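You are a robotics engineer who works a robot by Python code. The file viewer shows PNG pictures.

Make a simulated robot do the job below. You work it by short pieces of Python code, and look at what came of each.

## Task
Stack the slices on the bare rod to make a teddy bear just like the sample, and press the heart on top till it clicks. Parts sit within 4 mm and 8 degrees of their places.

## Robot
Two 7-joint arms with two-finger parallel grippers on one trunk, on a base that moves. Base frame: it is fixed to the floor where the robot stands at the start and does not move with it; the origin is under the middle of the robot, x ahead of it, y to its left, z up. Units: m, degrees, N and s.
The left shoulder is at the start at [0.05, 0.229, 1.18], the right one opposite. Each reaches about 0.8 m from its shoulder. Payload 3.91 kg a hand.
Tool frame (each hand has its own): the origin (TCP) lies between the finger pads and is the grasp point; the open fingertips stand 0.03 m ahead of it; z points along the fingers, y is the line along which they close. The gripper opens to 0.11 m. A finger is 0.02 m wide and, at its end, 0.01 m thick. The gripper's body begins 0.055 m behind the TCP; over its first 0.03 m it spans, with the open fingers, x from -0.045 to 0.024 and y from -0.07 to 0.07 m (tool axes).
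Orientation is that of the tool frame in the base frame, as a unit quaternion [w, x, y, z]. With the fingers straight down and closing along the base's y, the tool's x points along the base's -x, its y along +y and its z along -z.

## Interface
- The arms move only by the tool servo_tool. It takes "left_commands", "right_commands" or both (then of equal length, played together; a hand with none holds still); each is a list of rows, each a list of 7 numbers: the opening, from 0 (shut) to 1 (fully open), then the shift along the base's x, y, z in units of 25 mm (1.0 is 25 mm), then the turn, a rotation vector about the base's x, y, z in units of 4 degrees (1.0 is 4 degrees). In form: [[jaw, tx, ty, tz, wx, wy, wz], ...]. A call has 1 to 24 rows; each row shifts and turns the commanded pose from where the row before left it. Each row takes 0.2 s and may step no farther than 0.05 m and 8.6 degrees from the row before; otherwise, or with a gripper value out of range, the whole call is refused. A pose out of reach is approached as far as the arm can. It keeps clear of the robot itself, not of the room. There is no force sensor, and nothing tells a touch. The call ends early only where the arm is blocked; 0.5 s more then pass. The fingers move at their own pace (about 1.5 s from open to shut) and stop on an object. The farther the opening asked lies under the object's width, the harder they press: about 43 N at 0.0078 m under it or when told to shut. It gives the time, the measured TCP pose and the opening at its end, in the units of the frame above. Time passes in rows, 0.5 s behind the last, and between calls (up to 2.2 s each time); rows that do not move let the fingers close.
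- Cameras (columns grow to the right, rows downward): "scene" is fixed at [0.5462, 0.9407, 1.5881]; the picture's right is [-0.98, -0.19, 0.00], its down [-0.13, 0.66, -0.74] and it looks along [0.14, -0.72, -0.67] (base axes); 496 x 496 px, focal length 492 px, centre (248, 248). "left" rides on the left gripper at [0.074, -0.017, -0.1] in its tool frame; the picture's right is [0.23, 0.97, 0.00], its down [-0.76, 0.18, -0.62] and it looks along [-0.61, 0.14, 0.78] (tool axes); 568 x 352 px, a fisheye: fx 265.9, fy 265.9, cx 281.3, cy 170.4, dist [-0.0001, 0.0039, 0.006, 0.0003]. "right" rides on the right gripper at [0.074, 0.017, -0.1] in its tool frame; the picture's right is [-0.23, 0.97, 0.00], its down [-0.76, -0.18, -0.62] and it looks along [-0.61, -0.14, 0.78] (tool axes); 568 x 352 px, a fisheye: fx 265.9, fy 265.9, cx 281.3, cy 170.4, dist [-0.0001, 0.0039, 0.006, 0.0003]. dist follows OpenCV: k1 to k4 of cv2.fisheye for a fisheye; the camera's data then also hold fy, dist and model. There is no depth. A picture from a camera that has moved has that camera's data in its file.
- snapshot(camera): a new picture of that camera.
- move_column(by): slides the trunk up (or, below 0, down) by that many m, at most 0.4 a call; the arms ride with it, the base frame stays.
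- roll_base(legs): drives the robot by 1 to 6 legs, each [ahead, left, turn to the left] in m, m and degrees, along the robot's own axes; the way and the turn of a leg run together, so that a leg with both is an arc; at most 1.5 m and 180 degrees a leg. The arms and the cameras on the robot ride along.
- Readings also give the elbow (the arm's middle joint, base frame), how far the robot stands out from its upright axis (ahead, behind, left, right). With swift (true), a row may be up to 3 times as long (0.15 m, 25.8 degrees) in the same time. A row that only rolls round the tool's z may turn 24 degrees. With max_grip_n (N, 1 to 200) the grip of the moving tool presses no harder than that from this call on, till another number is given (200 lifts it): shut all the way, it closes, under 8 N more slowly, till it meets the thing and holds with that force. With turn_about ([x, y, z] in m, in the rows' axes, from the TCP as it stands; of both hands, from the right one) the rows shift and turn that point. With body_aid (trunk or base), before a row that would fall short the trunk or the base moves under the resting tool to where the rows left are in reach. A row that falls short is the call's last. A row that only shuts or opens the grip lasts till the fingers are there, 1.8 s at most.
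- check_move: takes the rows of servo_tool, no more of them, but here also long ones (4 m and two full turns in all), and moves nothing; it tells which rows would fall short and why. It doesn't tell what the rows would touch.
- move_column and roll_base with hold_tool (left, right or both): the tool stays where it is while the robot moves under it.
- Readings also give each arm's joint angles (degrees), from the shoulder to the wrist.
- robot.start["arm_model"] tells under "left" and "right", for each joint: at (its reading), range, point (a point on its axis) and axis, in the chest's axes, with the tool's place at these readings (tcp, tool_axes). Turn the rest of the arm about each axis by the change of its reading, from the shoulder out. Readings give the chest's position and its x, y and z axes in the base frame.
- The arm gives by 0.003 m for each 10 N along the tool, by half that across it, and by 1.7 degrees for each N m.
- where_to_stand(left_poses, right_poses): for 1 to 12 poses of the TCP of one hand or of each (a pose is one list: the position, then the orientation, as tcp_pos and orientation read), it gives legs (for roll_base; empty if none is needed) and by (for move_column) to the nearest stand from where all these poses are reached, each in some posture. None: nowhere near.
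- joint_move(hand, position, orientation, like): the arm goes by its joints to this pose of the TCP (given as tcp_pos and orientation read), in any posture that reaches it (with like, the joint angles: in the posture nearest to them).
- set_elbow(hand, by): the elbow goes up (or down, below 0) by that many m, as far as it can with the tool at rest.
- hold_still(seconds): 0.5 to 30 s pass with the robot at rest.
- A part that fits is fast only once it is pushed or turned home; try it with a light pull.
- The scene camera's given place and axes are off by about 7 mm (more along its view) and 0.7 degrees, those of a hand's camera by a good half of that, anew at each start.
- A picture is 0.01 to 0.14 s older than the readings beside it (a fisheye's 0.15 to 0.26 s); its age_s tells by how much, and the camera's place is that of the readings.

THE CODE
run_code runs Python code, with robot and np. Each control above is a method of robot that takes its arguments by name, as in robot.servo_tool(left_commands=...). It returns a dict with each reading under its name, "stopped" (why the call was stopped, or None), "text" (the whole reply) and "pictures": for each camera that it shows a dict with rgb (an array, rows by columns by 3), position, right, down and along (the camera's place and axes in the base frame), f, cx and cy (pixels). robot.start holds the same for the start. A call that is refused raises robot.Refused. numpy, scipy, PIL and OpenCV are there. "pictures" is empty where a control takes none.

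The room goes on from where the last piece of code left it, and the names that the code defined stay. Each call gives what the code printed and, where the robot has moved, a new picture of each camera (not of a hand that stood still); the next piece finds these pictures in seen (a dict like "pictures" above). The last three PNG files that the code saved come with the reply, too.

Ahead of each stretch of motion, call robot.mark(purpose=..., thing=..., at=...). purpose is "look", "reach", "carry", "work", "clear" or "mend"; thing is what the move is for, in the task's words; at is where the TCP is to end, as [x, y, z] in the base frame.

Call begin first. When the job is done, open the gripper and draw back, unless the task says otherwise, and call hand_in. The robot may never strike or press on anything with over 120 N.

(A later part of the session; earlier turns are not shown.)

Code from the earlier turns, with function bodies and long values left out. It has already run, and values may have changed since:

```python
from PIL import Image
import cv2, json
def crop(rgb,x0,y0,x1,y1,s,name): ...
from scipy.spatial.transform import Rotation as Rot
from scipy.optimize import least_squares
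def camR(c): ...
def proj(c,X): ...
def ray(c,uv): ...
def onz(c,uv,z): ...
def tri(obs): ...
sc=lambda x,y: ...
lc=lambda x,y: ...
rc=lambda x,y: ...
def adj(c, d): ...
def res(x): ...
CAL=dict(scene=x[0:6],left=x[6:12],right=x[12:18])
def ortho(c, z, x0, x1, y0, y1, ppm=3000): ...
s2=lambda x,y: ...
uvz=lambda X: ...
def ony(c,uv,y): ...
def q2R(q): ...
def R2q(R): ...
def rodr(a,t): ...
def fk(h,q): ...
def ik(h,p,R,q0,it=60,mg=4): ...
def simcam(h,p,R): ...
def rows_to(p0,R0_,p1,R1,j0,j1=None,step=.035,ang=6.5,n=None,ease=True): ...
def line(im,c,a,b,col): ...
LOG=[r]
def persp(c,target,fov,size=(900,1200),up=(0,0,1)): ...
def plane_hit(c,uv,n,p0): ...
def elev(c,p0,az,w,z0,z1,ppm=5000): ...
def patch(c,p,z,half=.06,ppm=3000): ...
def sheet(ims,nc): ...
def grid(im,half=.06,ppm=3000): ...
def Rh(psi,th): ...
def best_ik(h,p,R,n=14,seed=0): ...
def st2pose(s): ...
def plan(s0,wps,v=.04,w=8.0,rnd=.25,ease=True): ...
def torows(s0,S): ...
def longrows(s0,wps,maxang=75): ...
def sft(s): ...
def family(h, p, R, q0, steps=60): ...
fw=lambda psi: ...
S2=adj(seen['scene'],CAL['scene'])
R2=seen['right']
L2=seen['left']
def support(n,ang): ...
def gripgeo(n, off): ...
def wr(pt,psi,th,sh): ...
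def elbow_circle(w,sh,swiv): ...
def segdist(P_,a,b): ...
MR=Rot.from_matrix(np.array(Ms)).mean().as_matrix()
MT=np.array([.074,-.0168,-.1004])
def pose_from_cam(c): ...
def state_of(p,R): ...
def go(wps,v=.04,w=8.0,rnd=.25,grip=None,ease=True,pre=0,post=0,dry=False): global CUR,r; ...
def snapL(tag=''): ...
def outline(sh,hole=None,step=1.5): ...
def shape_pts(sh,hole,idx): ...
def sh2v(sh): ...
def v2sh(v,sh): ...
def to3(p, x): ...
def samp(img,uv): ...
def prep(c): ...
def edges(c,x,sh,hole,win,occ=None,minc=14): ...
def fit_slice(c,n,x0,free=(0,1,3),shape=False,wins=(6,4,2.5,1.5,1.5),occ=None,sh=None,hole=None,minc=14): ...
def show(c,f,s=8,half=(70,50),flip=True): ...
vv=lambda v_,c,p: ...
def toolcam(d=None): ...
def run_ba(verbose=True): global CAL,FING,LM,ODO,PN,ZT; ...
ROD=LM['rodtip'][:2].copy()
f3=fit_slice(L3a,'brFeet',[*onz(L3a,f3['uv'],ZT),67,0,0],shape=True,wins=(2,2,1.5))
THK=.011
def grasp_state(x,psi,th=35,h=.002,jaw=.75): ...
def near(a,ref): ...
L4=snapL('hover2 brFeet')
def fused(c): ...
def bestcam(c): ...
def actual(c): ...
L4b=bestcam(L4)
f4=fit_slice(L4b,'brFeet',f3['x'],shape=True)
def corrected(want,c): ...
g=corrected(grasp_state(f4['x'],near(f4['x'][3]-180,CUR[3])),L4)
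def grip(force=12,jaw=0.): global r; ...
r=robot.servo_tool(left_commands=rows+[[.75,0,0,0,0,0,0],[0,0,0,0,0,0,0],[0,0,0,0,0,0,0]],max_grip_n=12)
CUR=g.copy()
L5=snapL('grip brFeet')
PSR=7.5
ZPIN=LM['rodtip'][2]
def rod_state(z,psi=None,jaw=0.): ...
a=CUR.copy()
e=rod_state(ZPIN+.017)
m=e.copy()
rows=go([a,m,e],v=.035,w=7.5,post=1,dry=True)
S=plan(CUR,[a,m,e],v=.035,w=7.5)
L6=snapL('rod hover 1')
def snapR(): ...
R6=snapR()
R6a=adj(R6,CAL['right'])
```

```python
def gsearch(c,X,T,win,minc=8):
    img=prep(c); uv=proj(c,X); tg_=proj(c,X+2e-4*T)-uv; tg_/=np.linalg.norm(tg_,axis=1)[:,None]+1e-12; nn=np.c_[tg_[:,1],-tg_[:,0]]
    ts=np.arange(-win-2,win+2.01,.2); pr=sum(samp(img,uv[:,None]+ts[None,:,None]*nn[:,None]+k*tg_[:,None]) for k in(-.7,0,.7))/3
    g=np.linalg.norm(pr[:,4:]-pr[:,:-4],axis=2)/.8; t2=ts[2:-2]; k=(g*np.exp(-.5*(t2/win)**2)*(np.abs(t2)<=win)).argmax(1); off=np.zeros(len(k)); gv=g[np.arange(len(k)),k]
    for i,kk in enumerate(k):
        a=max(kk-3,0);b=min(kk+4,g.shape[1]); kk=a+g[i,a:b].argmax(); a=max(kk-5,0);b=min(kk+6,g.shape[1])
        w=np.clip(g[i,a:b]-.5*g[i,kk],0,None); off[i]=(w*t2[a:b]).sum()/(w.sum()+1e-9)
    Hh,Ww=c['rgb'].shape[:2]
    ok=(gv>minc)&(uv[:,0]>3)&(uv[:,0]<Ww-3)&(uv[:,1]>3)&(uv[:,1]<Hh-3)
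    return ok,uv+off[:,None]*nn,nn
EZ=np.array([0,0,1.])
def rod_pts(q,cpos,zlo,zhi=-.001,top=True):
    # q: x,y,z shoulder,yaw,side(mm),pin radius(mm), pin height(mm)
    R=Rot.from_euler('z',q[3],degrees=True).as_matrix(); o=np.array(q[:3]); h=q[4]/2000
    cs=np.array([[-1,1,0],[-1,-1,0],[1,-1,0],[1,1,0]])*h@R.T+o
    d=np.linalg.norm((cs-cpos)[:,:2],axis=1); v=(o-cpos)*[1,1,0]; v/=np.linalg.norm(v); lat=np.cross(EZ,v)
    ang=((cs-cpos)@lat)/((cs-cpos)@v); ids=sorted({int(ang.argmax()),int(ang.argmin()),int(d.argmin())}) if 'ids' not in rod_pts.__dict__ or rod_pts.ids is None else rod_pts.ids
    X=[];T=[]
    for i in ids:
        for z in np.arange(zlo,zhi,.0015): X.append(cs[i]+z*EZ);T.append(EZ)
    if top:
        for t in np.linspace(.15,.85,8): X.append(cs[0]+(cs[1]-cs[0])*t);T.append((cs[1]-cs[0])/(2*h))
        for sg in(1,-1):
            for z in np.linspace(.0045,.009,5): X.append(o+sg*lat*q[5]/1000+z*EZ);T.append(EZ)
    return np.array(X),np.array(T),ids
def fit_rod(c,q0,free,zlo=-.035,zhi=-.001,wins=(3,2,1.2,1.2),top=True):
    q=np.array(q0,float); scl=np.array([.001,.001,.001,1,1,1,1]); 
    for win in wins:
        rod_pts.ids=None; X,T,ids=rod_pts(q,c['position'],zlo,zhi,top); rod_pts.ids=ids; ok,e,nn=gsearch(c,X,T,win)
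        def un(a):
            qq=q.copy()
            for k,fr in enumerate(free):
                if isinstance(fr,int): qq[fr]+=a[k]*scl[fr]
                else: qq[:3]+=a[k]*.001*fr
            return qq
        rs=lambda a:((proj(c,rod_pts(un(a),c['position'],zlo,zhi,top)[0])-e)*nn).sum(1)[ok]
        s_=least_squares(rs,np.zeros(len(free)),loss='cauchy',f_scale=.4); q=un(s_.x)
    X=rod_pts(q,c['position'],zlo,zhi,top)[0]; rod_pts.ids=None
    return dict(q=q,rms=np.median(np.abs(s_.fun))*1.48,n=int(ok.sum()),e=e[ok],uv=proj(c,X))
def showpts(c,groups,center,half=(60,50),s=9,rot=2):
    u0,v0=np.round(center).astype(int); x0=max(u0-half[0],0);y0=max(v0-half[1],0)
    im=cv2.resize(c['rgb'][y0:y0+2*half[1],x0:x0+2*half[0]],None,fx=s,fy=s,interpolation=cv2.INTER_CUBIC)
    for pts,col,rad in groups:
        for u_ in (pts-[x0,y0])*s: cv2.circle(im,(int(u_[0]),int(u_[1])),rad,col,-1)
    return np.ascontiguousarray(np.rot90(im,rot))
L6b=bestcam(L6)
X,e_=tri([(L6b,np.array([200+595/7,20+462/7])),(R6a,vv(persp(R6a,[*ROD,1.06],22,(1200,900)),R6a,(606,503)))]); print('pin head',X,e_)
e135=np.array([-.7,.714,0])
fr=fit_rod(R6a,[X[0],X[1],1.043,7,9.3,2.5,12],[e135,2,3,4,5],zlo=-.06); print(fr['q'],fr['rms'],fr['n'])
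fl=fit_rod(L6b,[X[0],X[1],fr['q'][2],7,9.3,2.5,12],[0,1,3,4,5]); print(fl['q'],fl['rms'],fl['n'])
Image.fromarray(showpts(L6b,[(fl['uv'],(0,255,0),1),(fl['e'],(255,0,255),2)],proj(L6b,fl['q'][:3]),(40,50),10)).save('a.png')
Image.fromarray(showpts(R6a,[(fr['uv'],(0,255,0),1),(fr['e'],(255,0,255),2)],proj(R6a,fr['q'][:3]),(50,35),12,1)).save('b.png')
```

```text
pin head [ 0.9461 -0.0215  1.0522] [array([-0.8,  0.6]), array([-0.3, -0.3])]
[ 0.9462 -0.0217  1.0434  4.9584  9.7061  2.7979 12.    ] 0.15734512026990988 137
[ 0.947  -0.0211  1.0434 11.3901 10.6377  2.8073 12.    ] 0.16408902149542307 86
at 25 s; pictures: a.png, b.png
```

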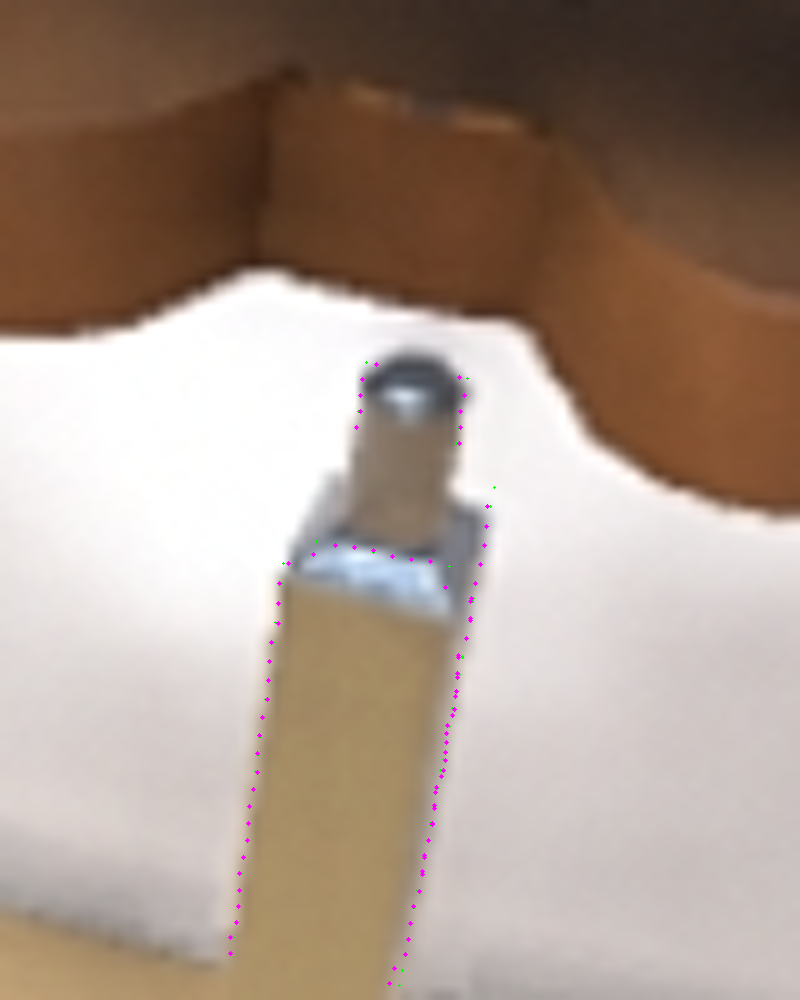

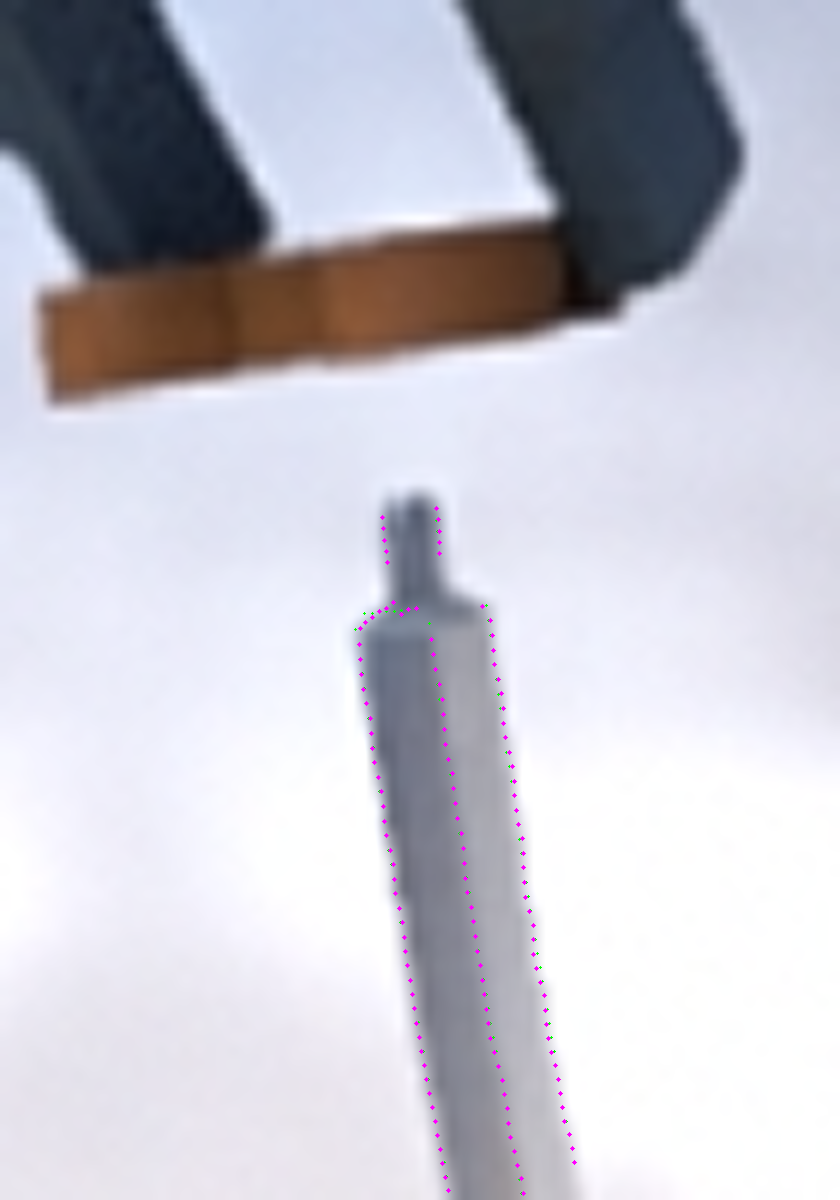

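```python
fr=fit_rod(R6a,[.9462,-.0217,1.0415,6,9.5,2.7,12],[e135,2,3,4,5],zlo=-.06,wins=(1,.8,.8)); print(fr['q'],fr['rms'],fr['n'])
cA=np.array([200+567/7,20+305/7]);cB=np.array([200+685/7,20+332/7])
for z in (1.0405,1.0415,1.0425):
    a_,b_=onz(L6b,cA,z),onz(L6b,cB,z); d_=b_-a_; print(z,a_,b_,np.linalg.norm(d_),np.degrees(np.arctan2(d_[1],d_[0]))-90,(a_+b_)/2+.0047*fw(7))
c0=(onz(L6b,cA,1.0415)+onz(L6b,cB,1.0415))/2+.0047*fw(7)
fl=fit_rod(L6b,[c0[0],c0[1],1.0415,6,9.5,2.6,12],[0,1,3,4,5],wins=(1,.8,.8)); print(fl['q'],fl['rms'],fl['n'])
Image.fromarray(showpts(L6b,[(fl['uv'],(0,255,0),1),(fl['e'],(255,0,255),2)],proj(L6b,fl['q'][:3]),(25,35),16)).save('a.png')
def elev_prof(c,q,s0,s1,z0,z1):
    v=(np.r_[q[:2],0]-c['position'])*[1,1,0]; v/=np.linalg.norm(v); lat=np.cross(EZ,v)
    ss=np.arange(s0,s1,.001); zs=np.arange(z0,z1,.0002)
    X=np.r_[q[:2],0]+ss[None,:,None]*lat+zs[:,None,None]*EZ
    return zs,samp(prep(c),proj(c,X)).mean(1)
def peak(zs,pr,z,win):
    g=np.linalg.norm(pr[4:]-pr[:-4],axis=1); zz=zs[2:-2]; k=(g*(np.abs(zz-z)<win)).argmax(); a=max(k-8,0);b=k+9; w=np.clip(g[a:b]-.5*g[k],0,None); return (w*zz[a:b]).sum()/w.sum()
zs,pr=elev_prof(R6a,fr['q'],-.012,.012,1.058,1.09); zb,zt=peak(zs,pr,1.069,.004),peak(zs,pr,1.080,.004); print('slice bottom, top',zb,zt)
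X=onz(L6b,np.array([200+533/7,20+779/7]),1.0802)
f6=fit_slice(L6b,'brFeet',[*X,187.5,0,0],sh=f4['sh'],hole=10.3,free=(0,1,2,3),minc=6,wins=(3,2,1.5,1.2)); print(f6['x'],f6['rms'],f6['n'])
Image.fromarray(show(L6b,f6)).save('b.png')
```

```text
[ 0.9462 -0.0217  1.0409  5.0833  9.721   2.7902 12.    ] 0.12161346757969736 138
1.0405 [ 0.9419 -0.0265  1.0405] [ 0.9406 -0.017   1.0405] 0.009592427228117116 7.782551574042117 [ 0.9459 -0.0212  1.0405]
1.0415 [ 0.9407 -0.0267  1.0415] [ 0.9394 -0.0173  1.0415] 0.009492683902733952 7.7825515740421025 [ 0.9447 -0.0215  1.0415]
1.0425 [ 0.9395 -0.027   1.0425] [ 0.9383 -0.0177  1.0425] 0.009392940577350805 7.782551574042074 [ 0.9436 -0.0218  1.0425]
[ 0.945  -0.0217  1.0415 11.3619 10.4634  2.8368 12.    ] 0.17369426876251984 85
slice bottom, top 1.0680725878668103 1.0798322247498826
[  0.9467  -0.0216   1.0796 187.3098   0.       0.    ] 0.29951276299653057 143
at 25 s; pictures: a.png, b.png
```

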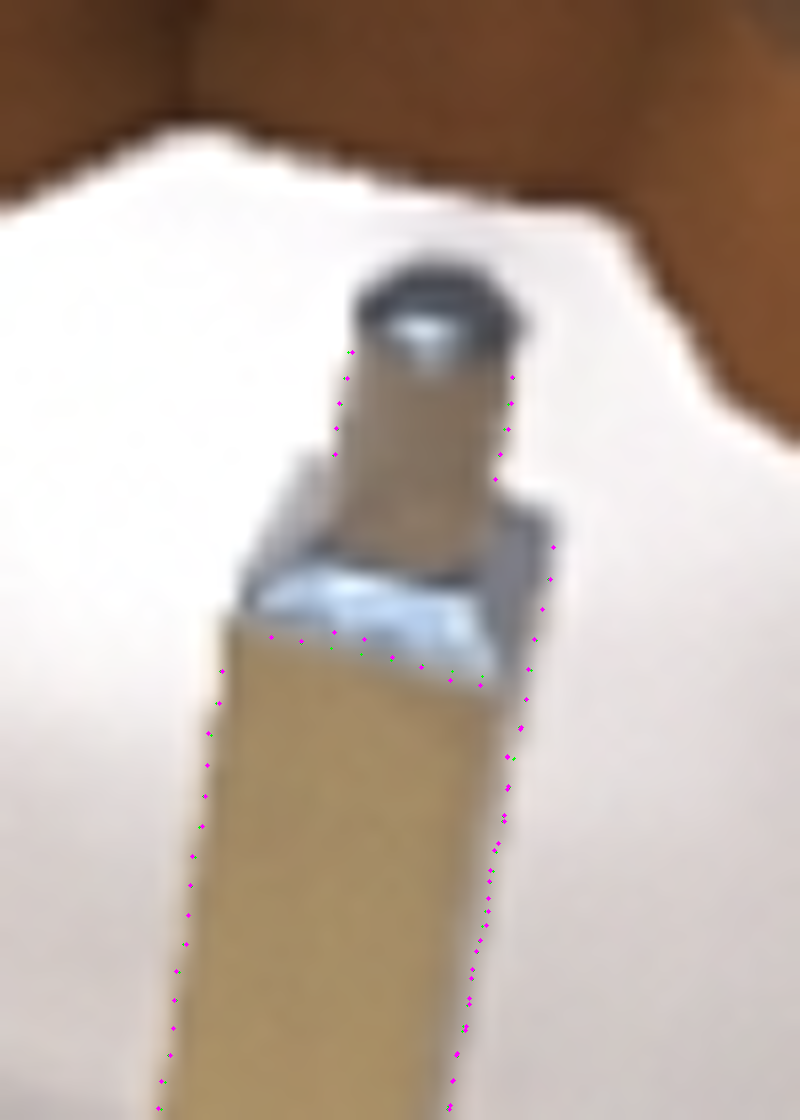

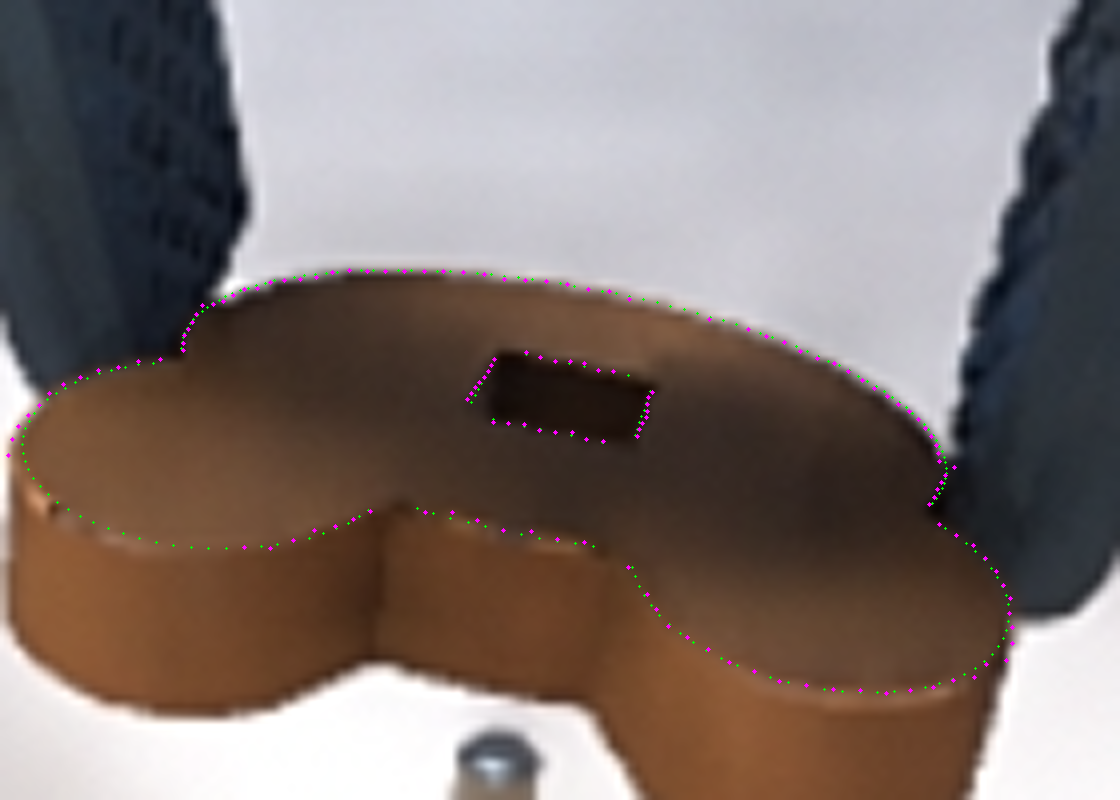

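```python
def finger_occ(p,R,w):
    # returns fn(campos,X)-> True where the sight line passes through a finger or ends next to it
    def occ(cp,X,mg=.0012):
        a=(cp-p)@R; B=(X-p)@R; hit=np.zeros(len(X),bool)
        for sy in(1,-1):
            lo=np.array([-.0105-mg,w/2+.0003,-.07]);hi=np.array([.0105+mg,w/2+.016,.028+mg])
            if sy<0: lo[1],hi[1]=-hi[1],-lo[1]
            d=B-a; t0=(lo-a)/d;t1=(hi-a)/d; tn=np.minimum(t0,t1).max(1);tf=np.maximum(t0,t1).min(1)
            hit|=(tn<tf)&(tn<1.0)
        return hit
    return occ
def to3z(p,dz,x):
    R=Rot.from_euler('ZYX',[x[3],x[4],x[5]],degrees=True).as_matrix(); return np.array(x[:3])+np.c_[p/1000,dz]@R.T
def sil_samples(cp,x,sh,side=False):
    # lower rim and upright outline edges that border on the background; returns (ellipse,angle,dz,kind)
    R=Rot.from_euler('ZYX',[x[3],x[4],x[5]],degrees=True).as_matrix(); cl=(cp-x[:3])@R*1000
    def hits(P3):
        ts=np.linspace(-.45,.45,181); Q=P3[:,None]+ts[None,:,None]*(P3-cl)[:,None]*(150/np.linalg.norm(cl)); ins=np.zeros(Q.shape[:2],bool)
        for f,s_,a,b in sh: ins|=(((Q[...,0]-f)/a)**2+((Q[...,1]-s_)/b)**2<1)
        return (ins&(Q[...,2]<0)&(Q[...,2]>-THK*1000)).any(1)
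    out=[]
    p,n,idx=outline(sh,None,1.5); m=idx[:,0]>=0; p,n,idx=p[m],n[m],idx[m]
    v=cl[:2]-p; fc=(v*n).sum(1)/np.linalg.norm(v,axis=1)
    if not side:
        k=(fc>.25)&~hits(np.c_[p+.3*n,np.full(len(p),-THK*1000-.6)]); out+=[(i[0],i[1],-THK,0) for i in idx[k]]
    for k_,(f,s_,a,b) in enumerate(sh):
        u_=np.array([(cl[0]-f)/a,(cl[1]-s_)/b]); t0=np.arctan2(u_[1],u_[0]); dt=np.arccos(1/np.linalg.norm(u_))
        for t in(t0+dt,t0-dt):
            nn=np.array([np.cos(t)/a,np.sin(t)/b]);nn/=np.linalg.norm(nn); pp=np.array([f+a*np.cos(t),s_+b*np.sin(t)])
            zz=np.linspace(-.0095,-.0015,8); h=hits(np.c_[np.tile(pp+.8*nn,(8,1)),zz*1000]); out+=[(k_,t,z,1) for z in zz[~h]]
    return np.array(out).reshape(-1,4)
def sil3(s_,sh,x):
    p=shape_pts(sh,10,s_[:,:2]); X=to3z(p,s_[:,2],x); i2=s_[:,:2]+[0,.01]; T=to3z(shape_pts(sh,10,i2),s_[:,2],x)-X; T/=np.linalg.norm(T,axis=1)[:,None]; T[s_[:,3]==1]=EZ
    return X,T
def joint_fit(views,n,x0,sh,hole=10.4,free=(0,1,3),shape=False,zprior=None,wprior=None,wins=(2.5,1.8,1.2,1.2),occf=None,minc=6):
    # views: list of (cam, 'top' or 'side')
    x=np.array(x0,float); free=list(free); scl=np.array([.001,.001,.001,1,1,1]); v0=sh2v(sh)
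    for win in wins:
        D=[]
        for c,kind in views:
            oc=(lambda X,c=c:occf(c['position'],X)) if occf else (lambda X:np.zeros(len(X),bool))
            if kind=='top': idx,e,nn=edges(c,x,sh,hole,win,lambda X,uv,p:oc(X),minc); D.append((c,0,idx,e,nn))
            s_=sil_samples(c['position'],x,sh,kind=='side')
            if len(s_):
                X,T=sil3(s_,sh,x); ok,e,nn=gsearch(c,X,T,win); ok&=~oc(X); D.append((c,1,s_[ok],e[ok],nn[ok]))
        def un(a):
            xx=x.copy(); xx[free]+=a[:len(free)]*scl[free]
            return (xx,v2sh(a[len(free):-1],sh),a[-1]) if shape else (xx,sh,hole)
        def rs(a):
            xx,s2_,h2=un(a); rr=[]
            for c,k,idx,e,nn in D:
                if len(idx): rr.append(((proj(c,to3(shape_pts(s2_,h2,idx),xx) if k==0 else to3z(shape_pts(s2_,10,idx[:,:2]),idx[:,2],xx))-e)*nn).sum(1))
            if shape: rr.append((a[len(free):-1]-v0)*.2)
            return np.concatenate(rr)
        a0=np.zeros(len(free))
        if shape: a0=np.r_[a0,sh2v(sh),hole]
        s_=least_squares(rs,a0,loss='cauchy',f_scale=.4); x,sh,hole=un(s_.x)
    return dict(x=x,sh=sh,hole=hole,rms=np.median(np.abs(s_.fun))*1.48,D=D,uv=proj(views[0][0],x[:3]),e=np.vstack([d[3] for d in D if d[0] is views[0][0]]),n=len(s_.fun))
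pL,RL=fused(L6); occ=finger_occ(pL,RL,.0492)
f6=joint_fit([(L6b,'top')],'brFeet',[.9467,-.0216,1.0795,187.3,0,0],f4['sh'],shape=True,occf=occ); print(f6['x'],sh2v(f6['sh']),f6['hole'],f6['rms'],f6['n'])
g6=joint_fit([(L6b,'top')],'brFeet',f6['x'],f6['sh'],shape=True,occf=occ,free=(0,1,3,4,5)); print(g6['x'],sh2v(g6['sh']),g6['hole'],g6['rms'],g6['n'])
def side_offset(c,x,sh,occf):
    s_=sil_samples(c['position'],x,sh,True); X,T=sil3(s_,sh,x); ok,e,nn=gsearch(c,X,T,2.); ok&=~occf(c['position'],X)
    v=(x[:3]-c['position'])*[1,1,0]; v/=np.linalg.norm(v); lat=np.cross(EZ,v)
    j=((proj(c,X+.001*lat)-proj(c,X))*nn).sum(1); d=((e-proj(c,X))*nn).sum(1)/j; sd=np.sign((X-x[:3])@lat)
    return [(int(k),int((ok&(sd==k)).sum()),round(float(np.median(d[ok&(sd==k)])),2)) for k in(1,-1) if (ok&(sd==k)).any()],lat
print(side_offset(R6a,f6['x'],f6['sh'],occ))
Image.fromarray(show(L6b,f6)).save('a.png')
```

```text
[  0.9469  -0.0215   1.0795 187.4002   0.       0.    ] [18.2796 24.3884 16.8309 18.0601 11.336  10.8418] 10.644979856857718 0.2509396608388077 209
[  0.9469  -0.0215   1.0795 187.2918  -0.1717   0.1008] [18.375  24.3958 16.9368 18.0466 11.3508 10.8425] 10.654498042693564 0.24801958206364477 209
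([(1, 8, -0.59)], array([-0.6941,  0.7199,  0.    ]))
at 25 s; pictures: a.png
```

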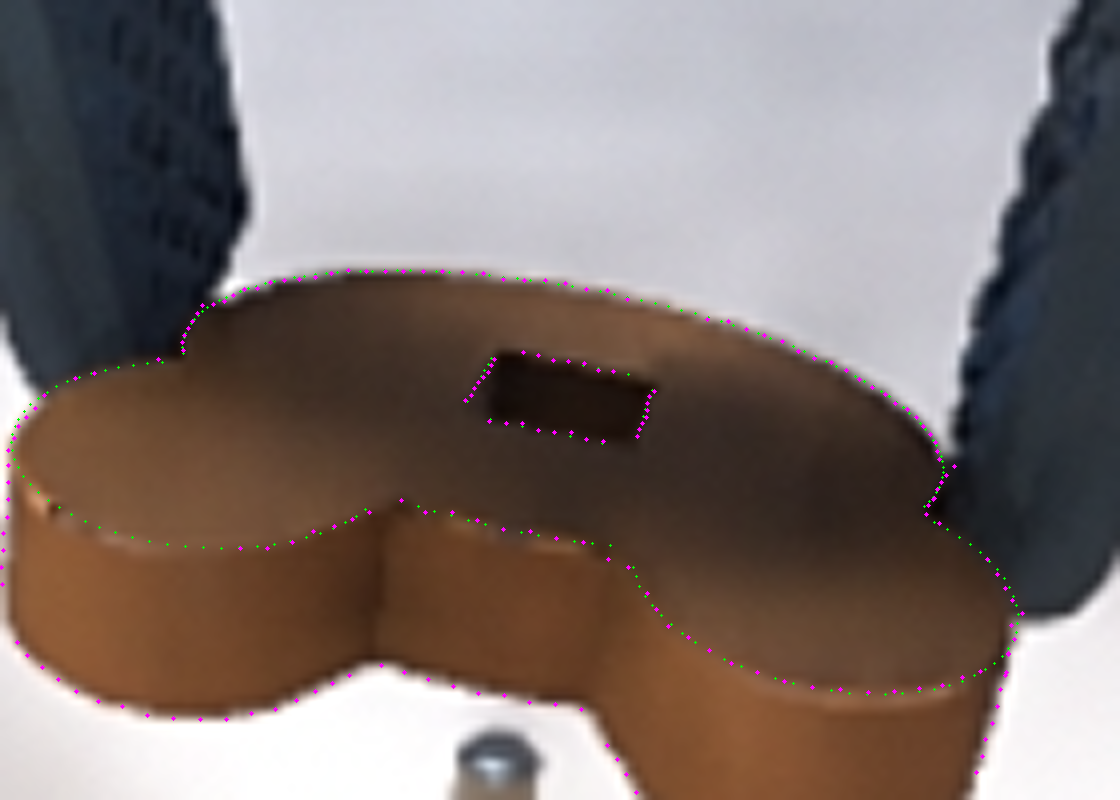

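```python
t1=CUR.copy(); t1[0]-=.0013; t1[3]+=.3; t1[2]-=.008
t2=t1.copy(); t2[2]=CUR[2]-(1.0685-1.0445)
go([t1,t2],v=.008,post=1); L7=snapL('pin in 1'); R7=snapR(); R7a=adj(R7,CAL['right']); L7b=bestcam(L7)
zs,pr=elev_prof(R7a,fr['q'],.008,.016,1.03,1.07); zb,zt=peak(zs,pr,1.0445,.003),peak(zs,pr,1.0555,.003); print('slice bottom, top',zb,zt)
occ=finger_occ(*fused(L7),.0492)
f7=joint_fit([(L7b,'top')],'brFeet',[.9456,-.0215,(zb+zt)/2+.0055,187.7,0,0],f6['sh'],hole=10.6,occf=occ); print(f7['x'],f7['rms'],side_offset(R7a,f7['x'],f6['sh'],occ))
crop(L7['rgb'],220,40,350,160,9,'a.png')
Image.fromarray(persp(R7a,[*ROD,1.05],16,(1200,900))['rgb']).save('b.png')
```

```text
pin in 1 cmd [ 0.9437 -0.0207  1.0482  7.8    35.      0.    ] 
  cam [ 1.29 -1.63 -1.05  0.1  -0.03  0.01] tcp [-0.91 -0.63 -1.32  0.14 -0.13  0.03] fk [-0.04 -1.67 -0.91  0.07 -0.11  0.05] 
  w 0.0492 q [93.2, -4.8, -84.0, 46.7, 58.2, -78.6, 60.8] chest z 1.1797 t 26.1
slice bottom, top 1.0429772860289623 1.0560944629915257
[  0.946   -0.0218   1.055  187.7908   0.       0.    ] 0.4052193787302264 ([(1, 8, 0.05)], array([-0.6949,  0.7191,  0.    ]))
at 26 s; pictures: scene, left, a.png, b.png
```

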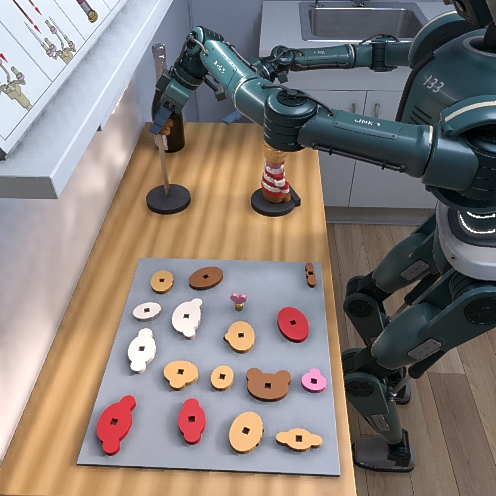

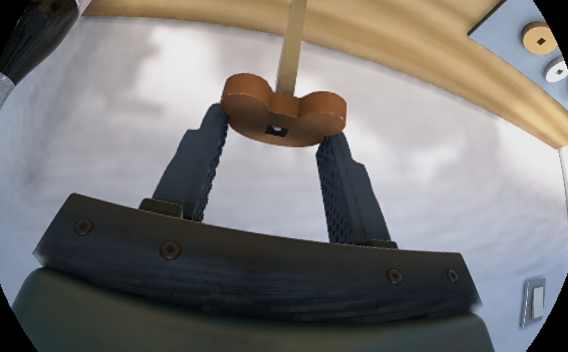

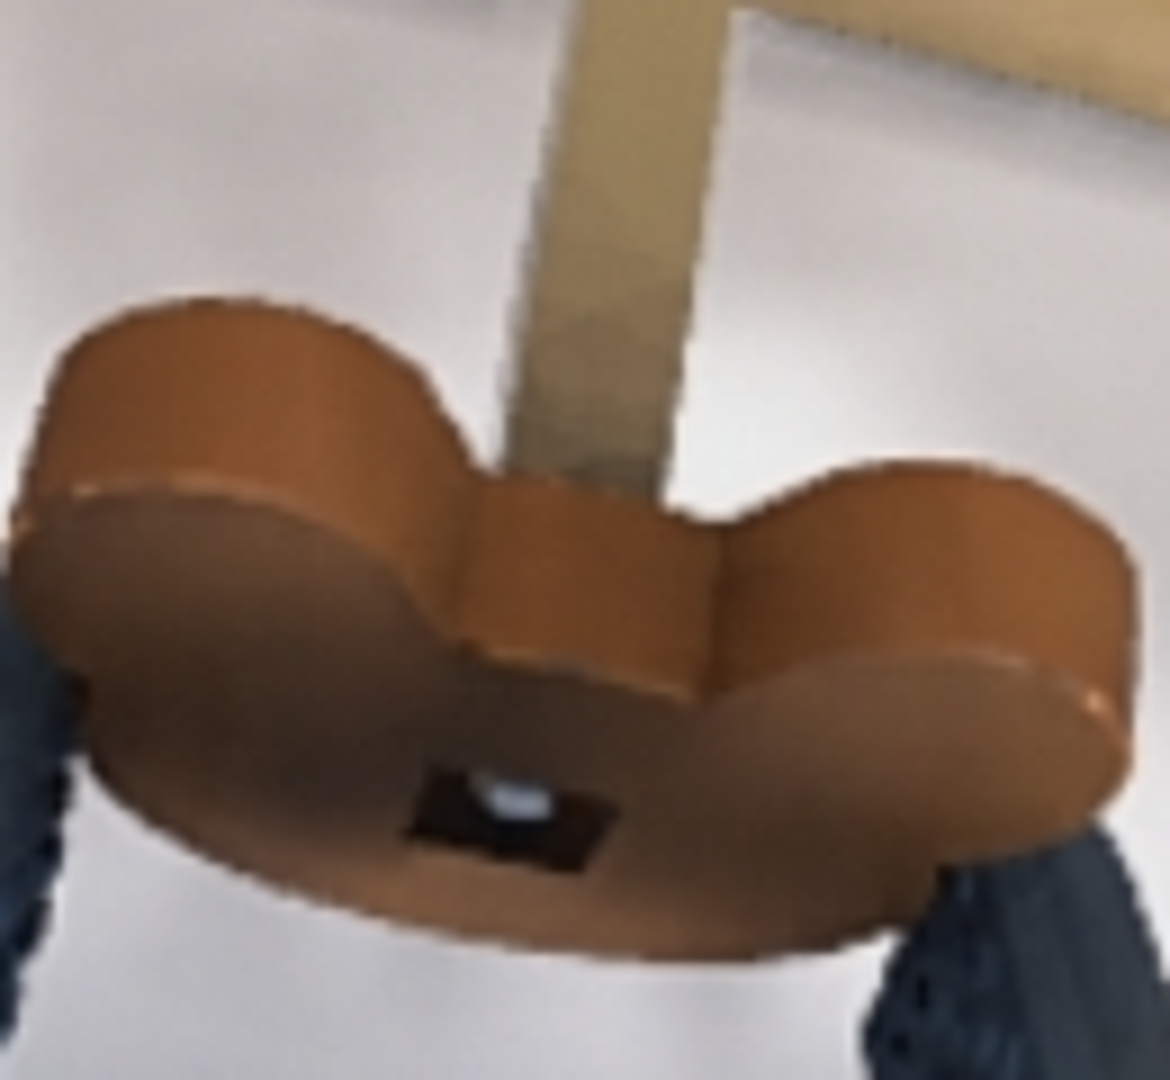

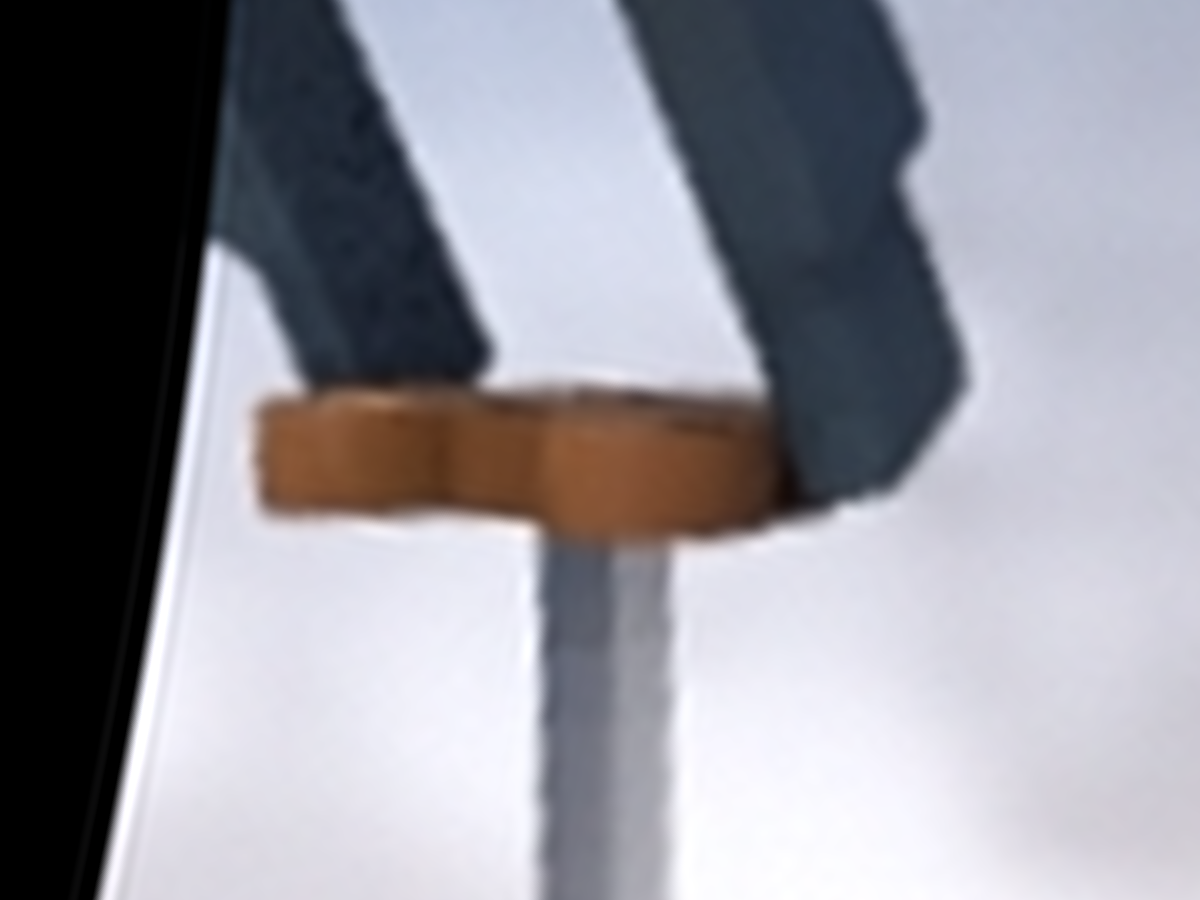

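```python
S7=adj(seen['scene'],CAL['scene']); pL,RL=fused(L7)
def box(lo,hi):
    c=np.array([[x,y,z] for x in(lo[0],hi[0]) for y in(lo[1],hi[1]) for z in(lo[2],hi[2])]); E=[(0,1),(2,3),(4,5),(6,7),(0,2),(1,3),(4,6),(5,7),(0,4),(1,5),(2,6),(3,7)]
    return np.vstack([np.linspace(c[a],c[b],25) for a,b in E])
g1=proj(S7,pL+box((-.024,-.06,-.075),(.024,.06,-.055))@RL.T); g2=proj(S7,pL+box((-.045,-.02,-.11),(-.024,.02,-.075))@RL.T); g3=proj(S7,np.linspace([.946,-.0215,.86],[.946,-.0215,1.25],120))
Image.fromarray(np.hstack([showpts(S7,[(g1,(0,255,0),1),(g2,(255,0,0),1),(g3,(255,255,0),1)],(180,85),(35,55),10,0),np.clip(255*(showpts(S7,[],(180,85),(35,55),10,0)/255.)**.6,0,255).astype(np.uint8)])).save('a.png')
pR_,RR_=np.array(LOG[2]['right_tcp_pos']),q2R(LOG[2]['right_orientation'])
L2b=adj(L2,CAL['left'])
g1=proj(L2b,pR_+box((-.024,-.06,-.075),(.024,.06,-.055))@RR_.T); g2=proj(L2b,pR_+box((-.045,-.02,-.11),(-.024,.02,-.075))@RR_.T)
S2a=adj(S2,CAL['scene']); p=np.array(LOG[1]['right_tcp_pos'])
h1=proj(S2a,p+box((-.024,-.06,-.075),(.024,.06,-.055))@RR_.T); h2=proj(S2a,p+box((-.045,-.02,-.11),(-.024,.02,-.075))@RR_.T)
Image.fromarray(np.hstack([showpts(L2b,[(g1,(0,255,0),1),(g2,(255,0,0),1)],(528,290),(40,45),10,0),showpts(S2a,[(h1,(0,255,0),1),(h2,(255,0,0),1)],(352,98),(40,45),10,0)])).save('b.png')
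```

```text
at 26 s; pictures: a.png, b.png
```

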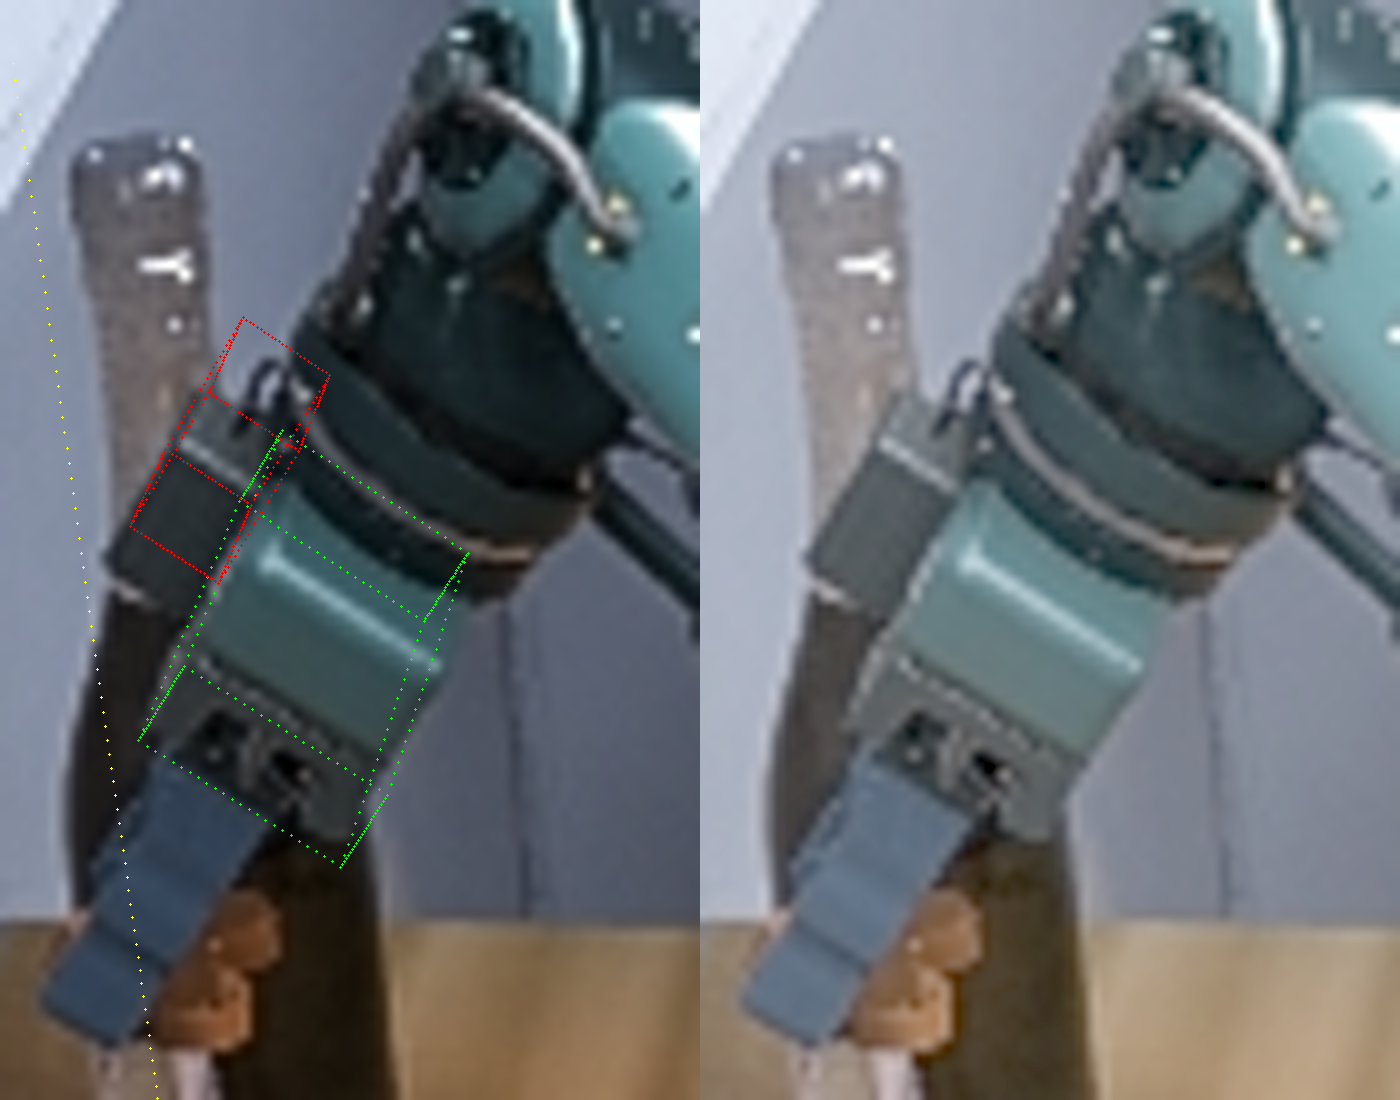

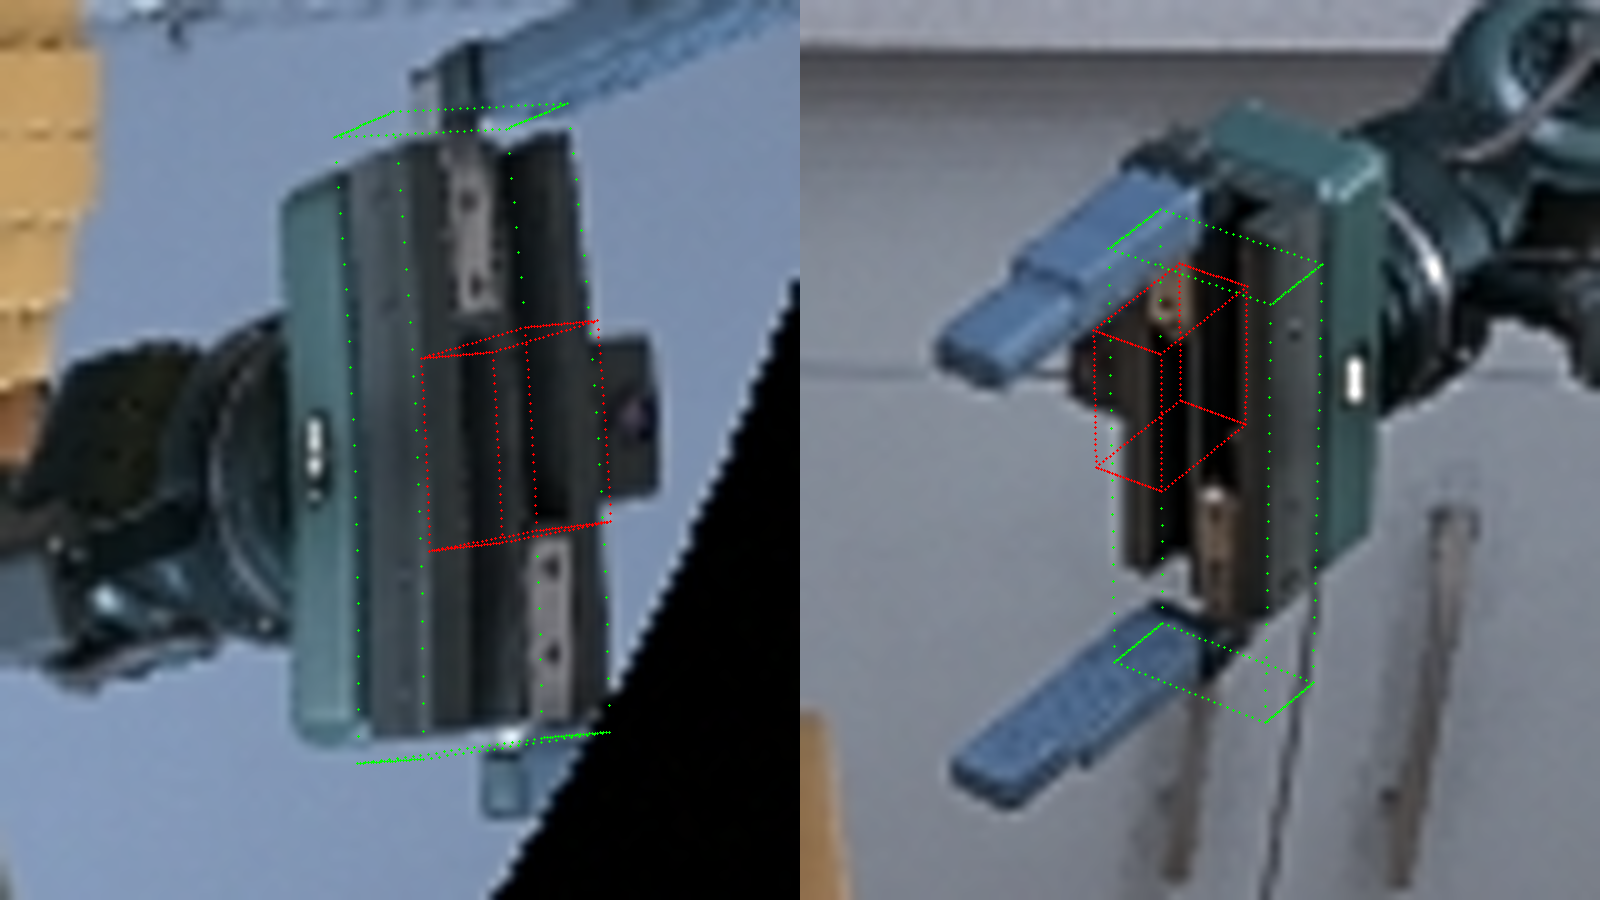

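```python
t3=CUR.copy(); t3[2]-=.014
go([t3],v=.004,post=1); L8=snapL('on rod 1'); R8=snapR(); R8a=adj(R8,CAL['right']); L8b=bestcam(L8)
crop(L8['rgb'],220,60,350,180,9,'a.png')
Image.fromarray(persp(R8a,[*ROD,1.04],16,(1200,900))['rgb']).save('b.png')
print(np.abs(L8['rgb'].astype(float)-L7['rgb'])[75:120,222:270].mean())
f_=fit_rod(R8a,fr['q'],[e135],zlo=-.07,zhi=-.025,top=False,wins=(1.5,1)); print(f_['q']-fr['q'])
```

```text
on rod 1 cmd [ 0.9437 -0.0207  1.0342  7.8    35.      0.    ] 
  cam [ 1.39  0.31 -0.21  0.14 -0.1  -0.01] tcp [-0.11 -0.63 -1.12  0.14 -0.13  0.03] fk [ 0.13 -0.44 -0.52  0.21 -0.07 -0.01] 
  w 0.0492 q [91.8, -4.3, -84.4, 47.6, 57.2, -77.8, 61.8] chest z 1.1797 t 27.4
4.283487654320988
[-0.0002  0.0002  0.      0.      0.      0.      0.    ]
at 27 s; pictures: scene, left, a.png, b.png
```

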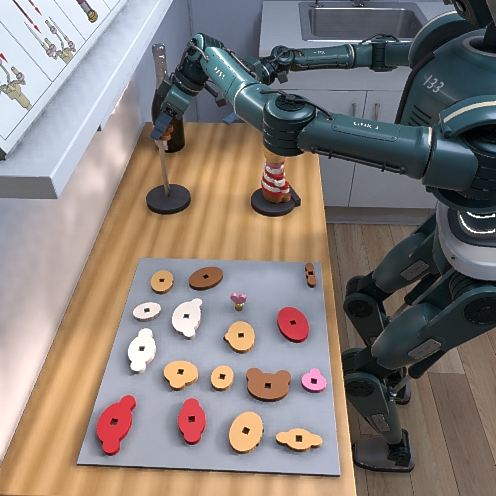

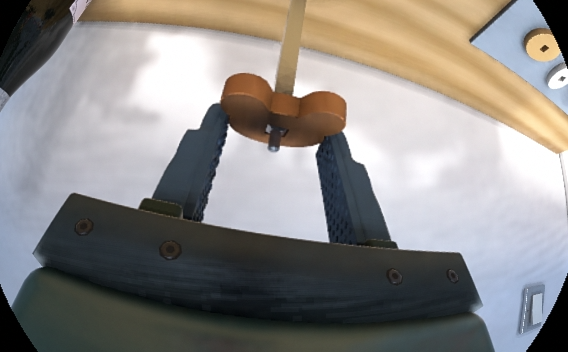

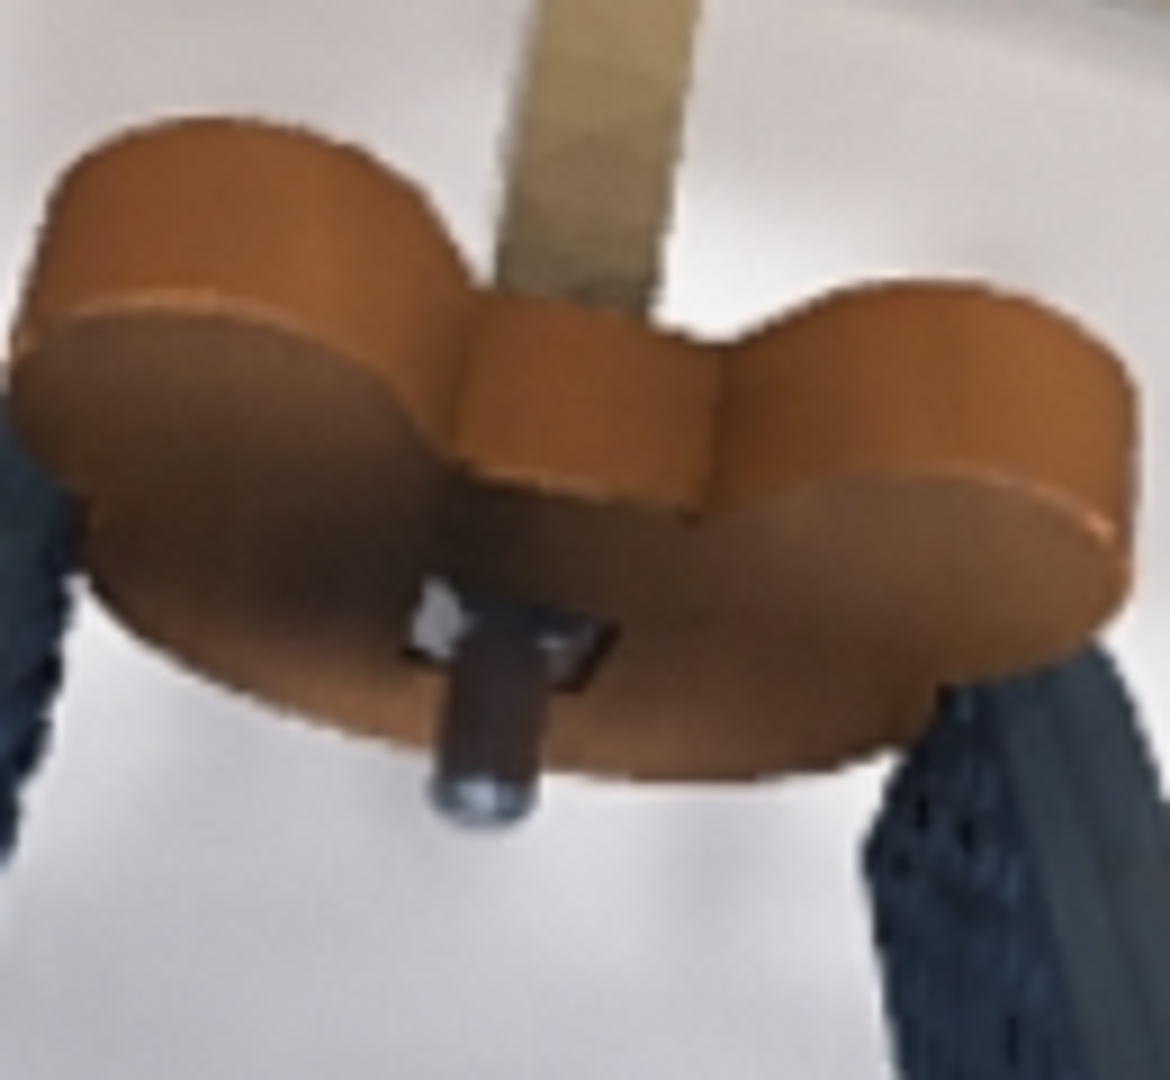

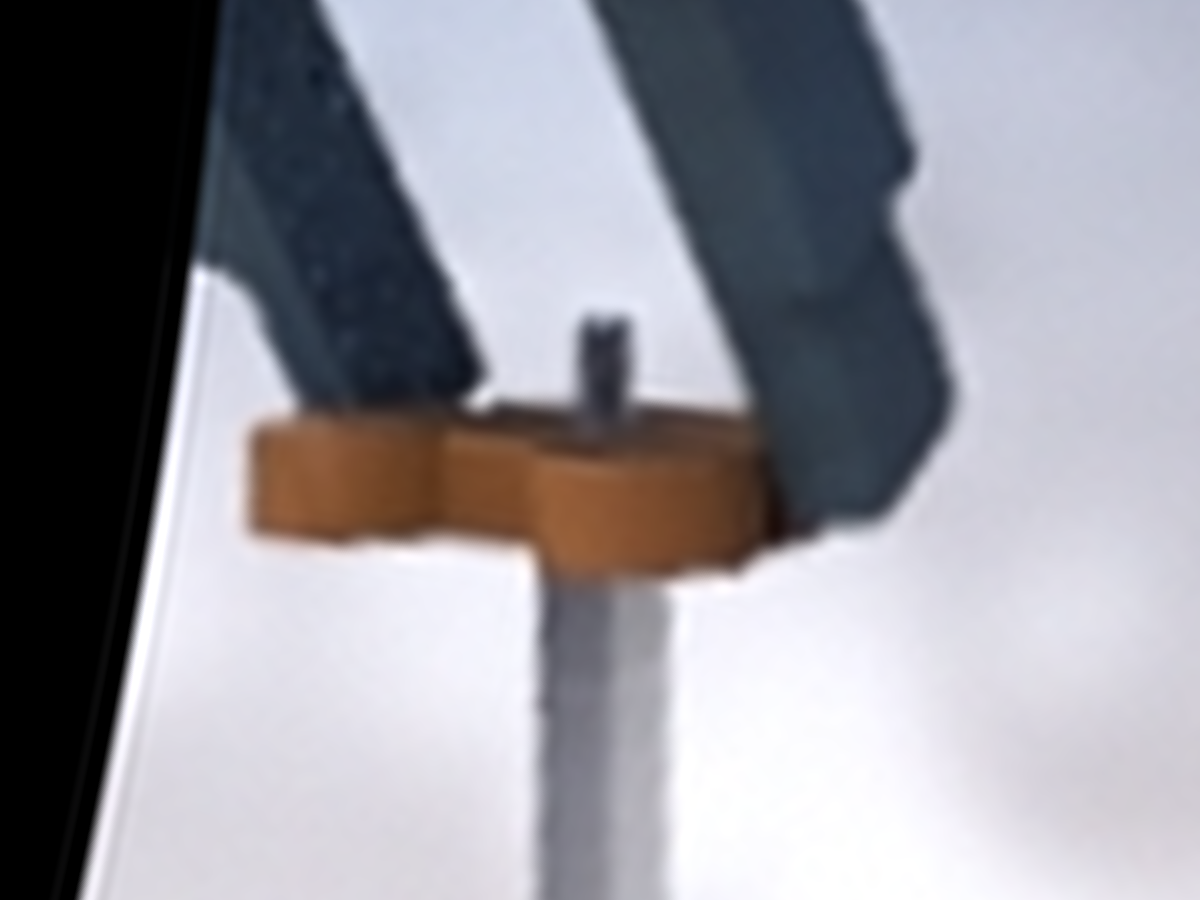

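```python
t4=CUR.copy(); t4[2]=.957; t4[4]=37; t4[1]-=.0002
go([t4],v=.015,post=1); L9=snapL('mid rod 1'); R9=snapR(); R9a=adj(R9,CAL['right'])
Image.fromarray(persp(R9a,[*ROD,.99],40,(900,1100))['rgb']).save('b.png')
f_=fit_rod(R9a,fr['q'],[e135],zlo=-.025,zhi=-.003,top=False,wins=(1.5,1)); print(f_['q']-fr['q'],r['left_elbow'])
S9=robot.snapshot(camera='scene')['pictures']['scene']
Image.fromarray(np.clip(255*(showpts(S9,[],(180,150),(40,55),10,0)/255.)**.7,0,255).astype(np.uint8)).save('a.png')
```

```text
mid rod 1 cmd [ 0.9437 -0.0209  0.957   7.8    37.      0.    ] 
  cam [ 0.51  0.1   0.56 -0.07  0.02  0.19] tcp [-0.34 -0.73 -1.29 -0.22  0.07  0.24] fk [ 0.22 -0.4  -0.3  -0.08  0.    0.17] 
  w 0.0492 q [84.4, -3.5, -89.2, 49.9, 51.0, -71.0, 67.8] chest z 1.1824 t 29.2
[ 0.0004 -0.0004  0.      0.      0.      0.      0.    ] [0.6279, 0.1888, 1.1515]
at 29 s; pictures: scene, left, b.png, a.png
```

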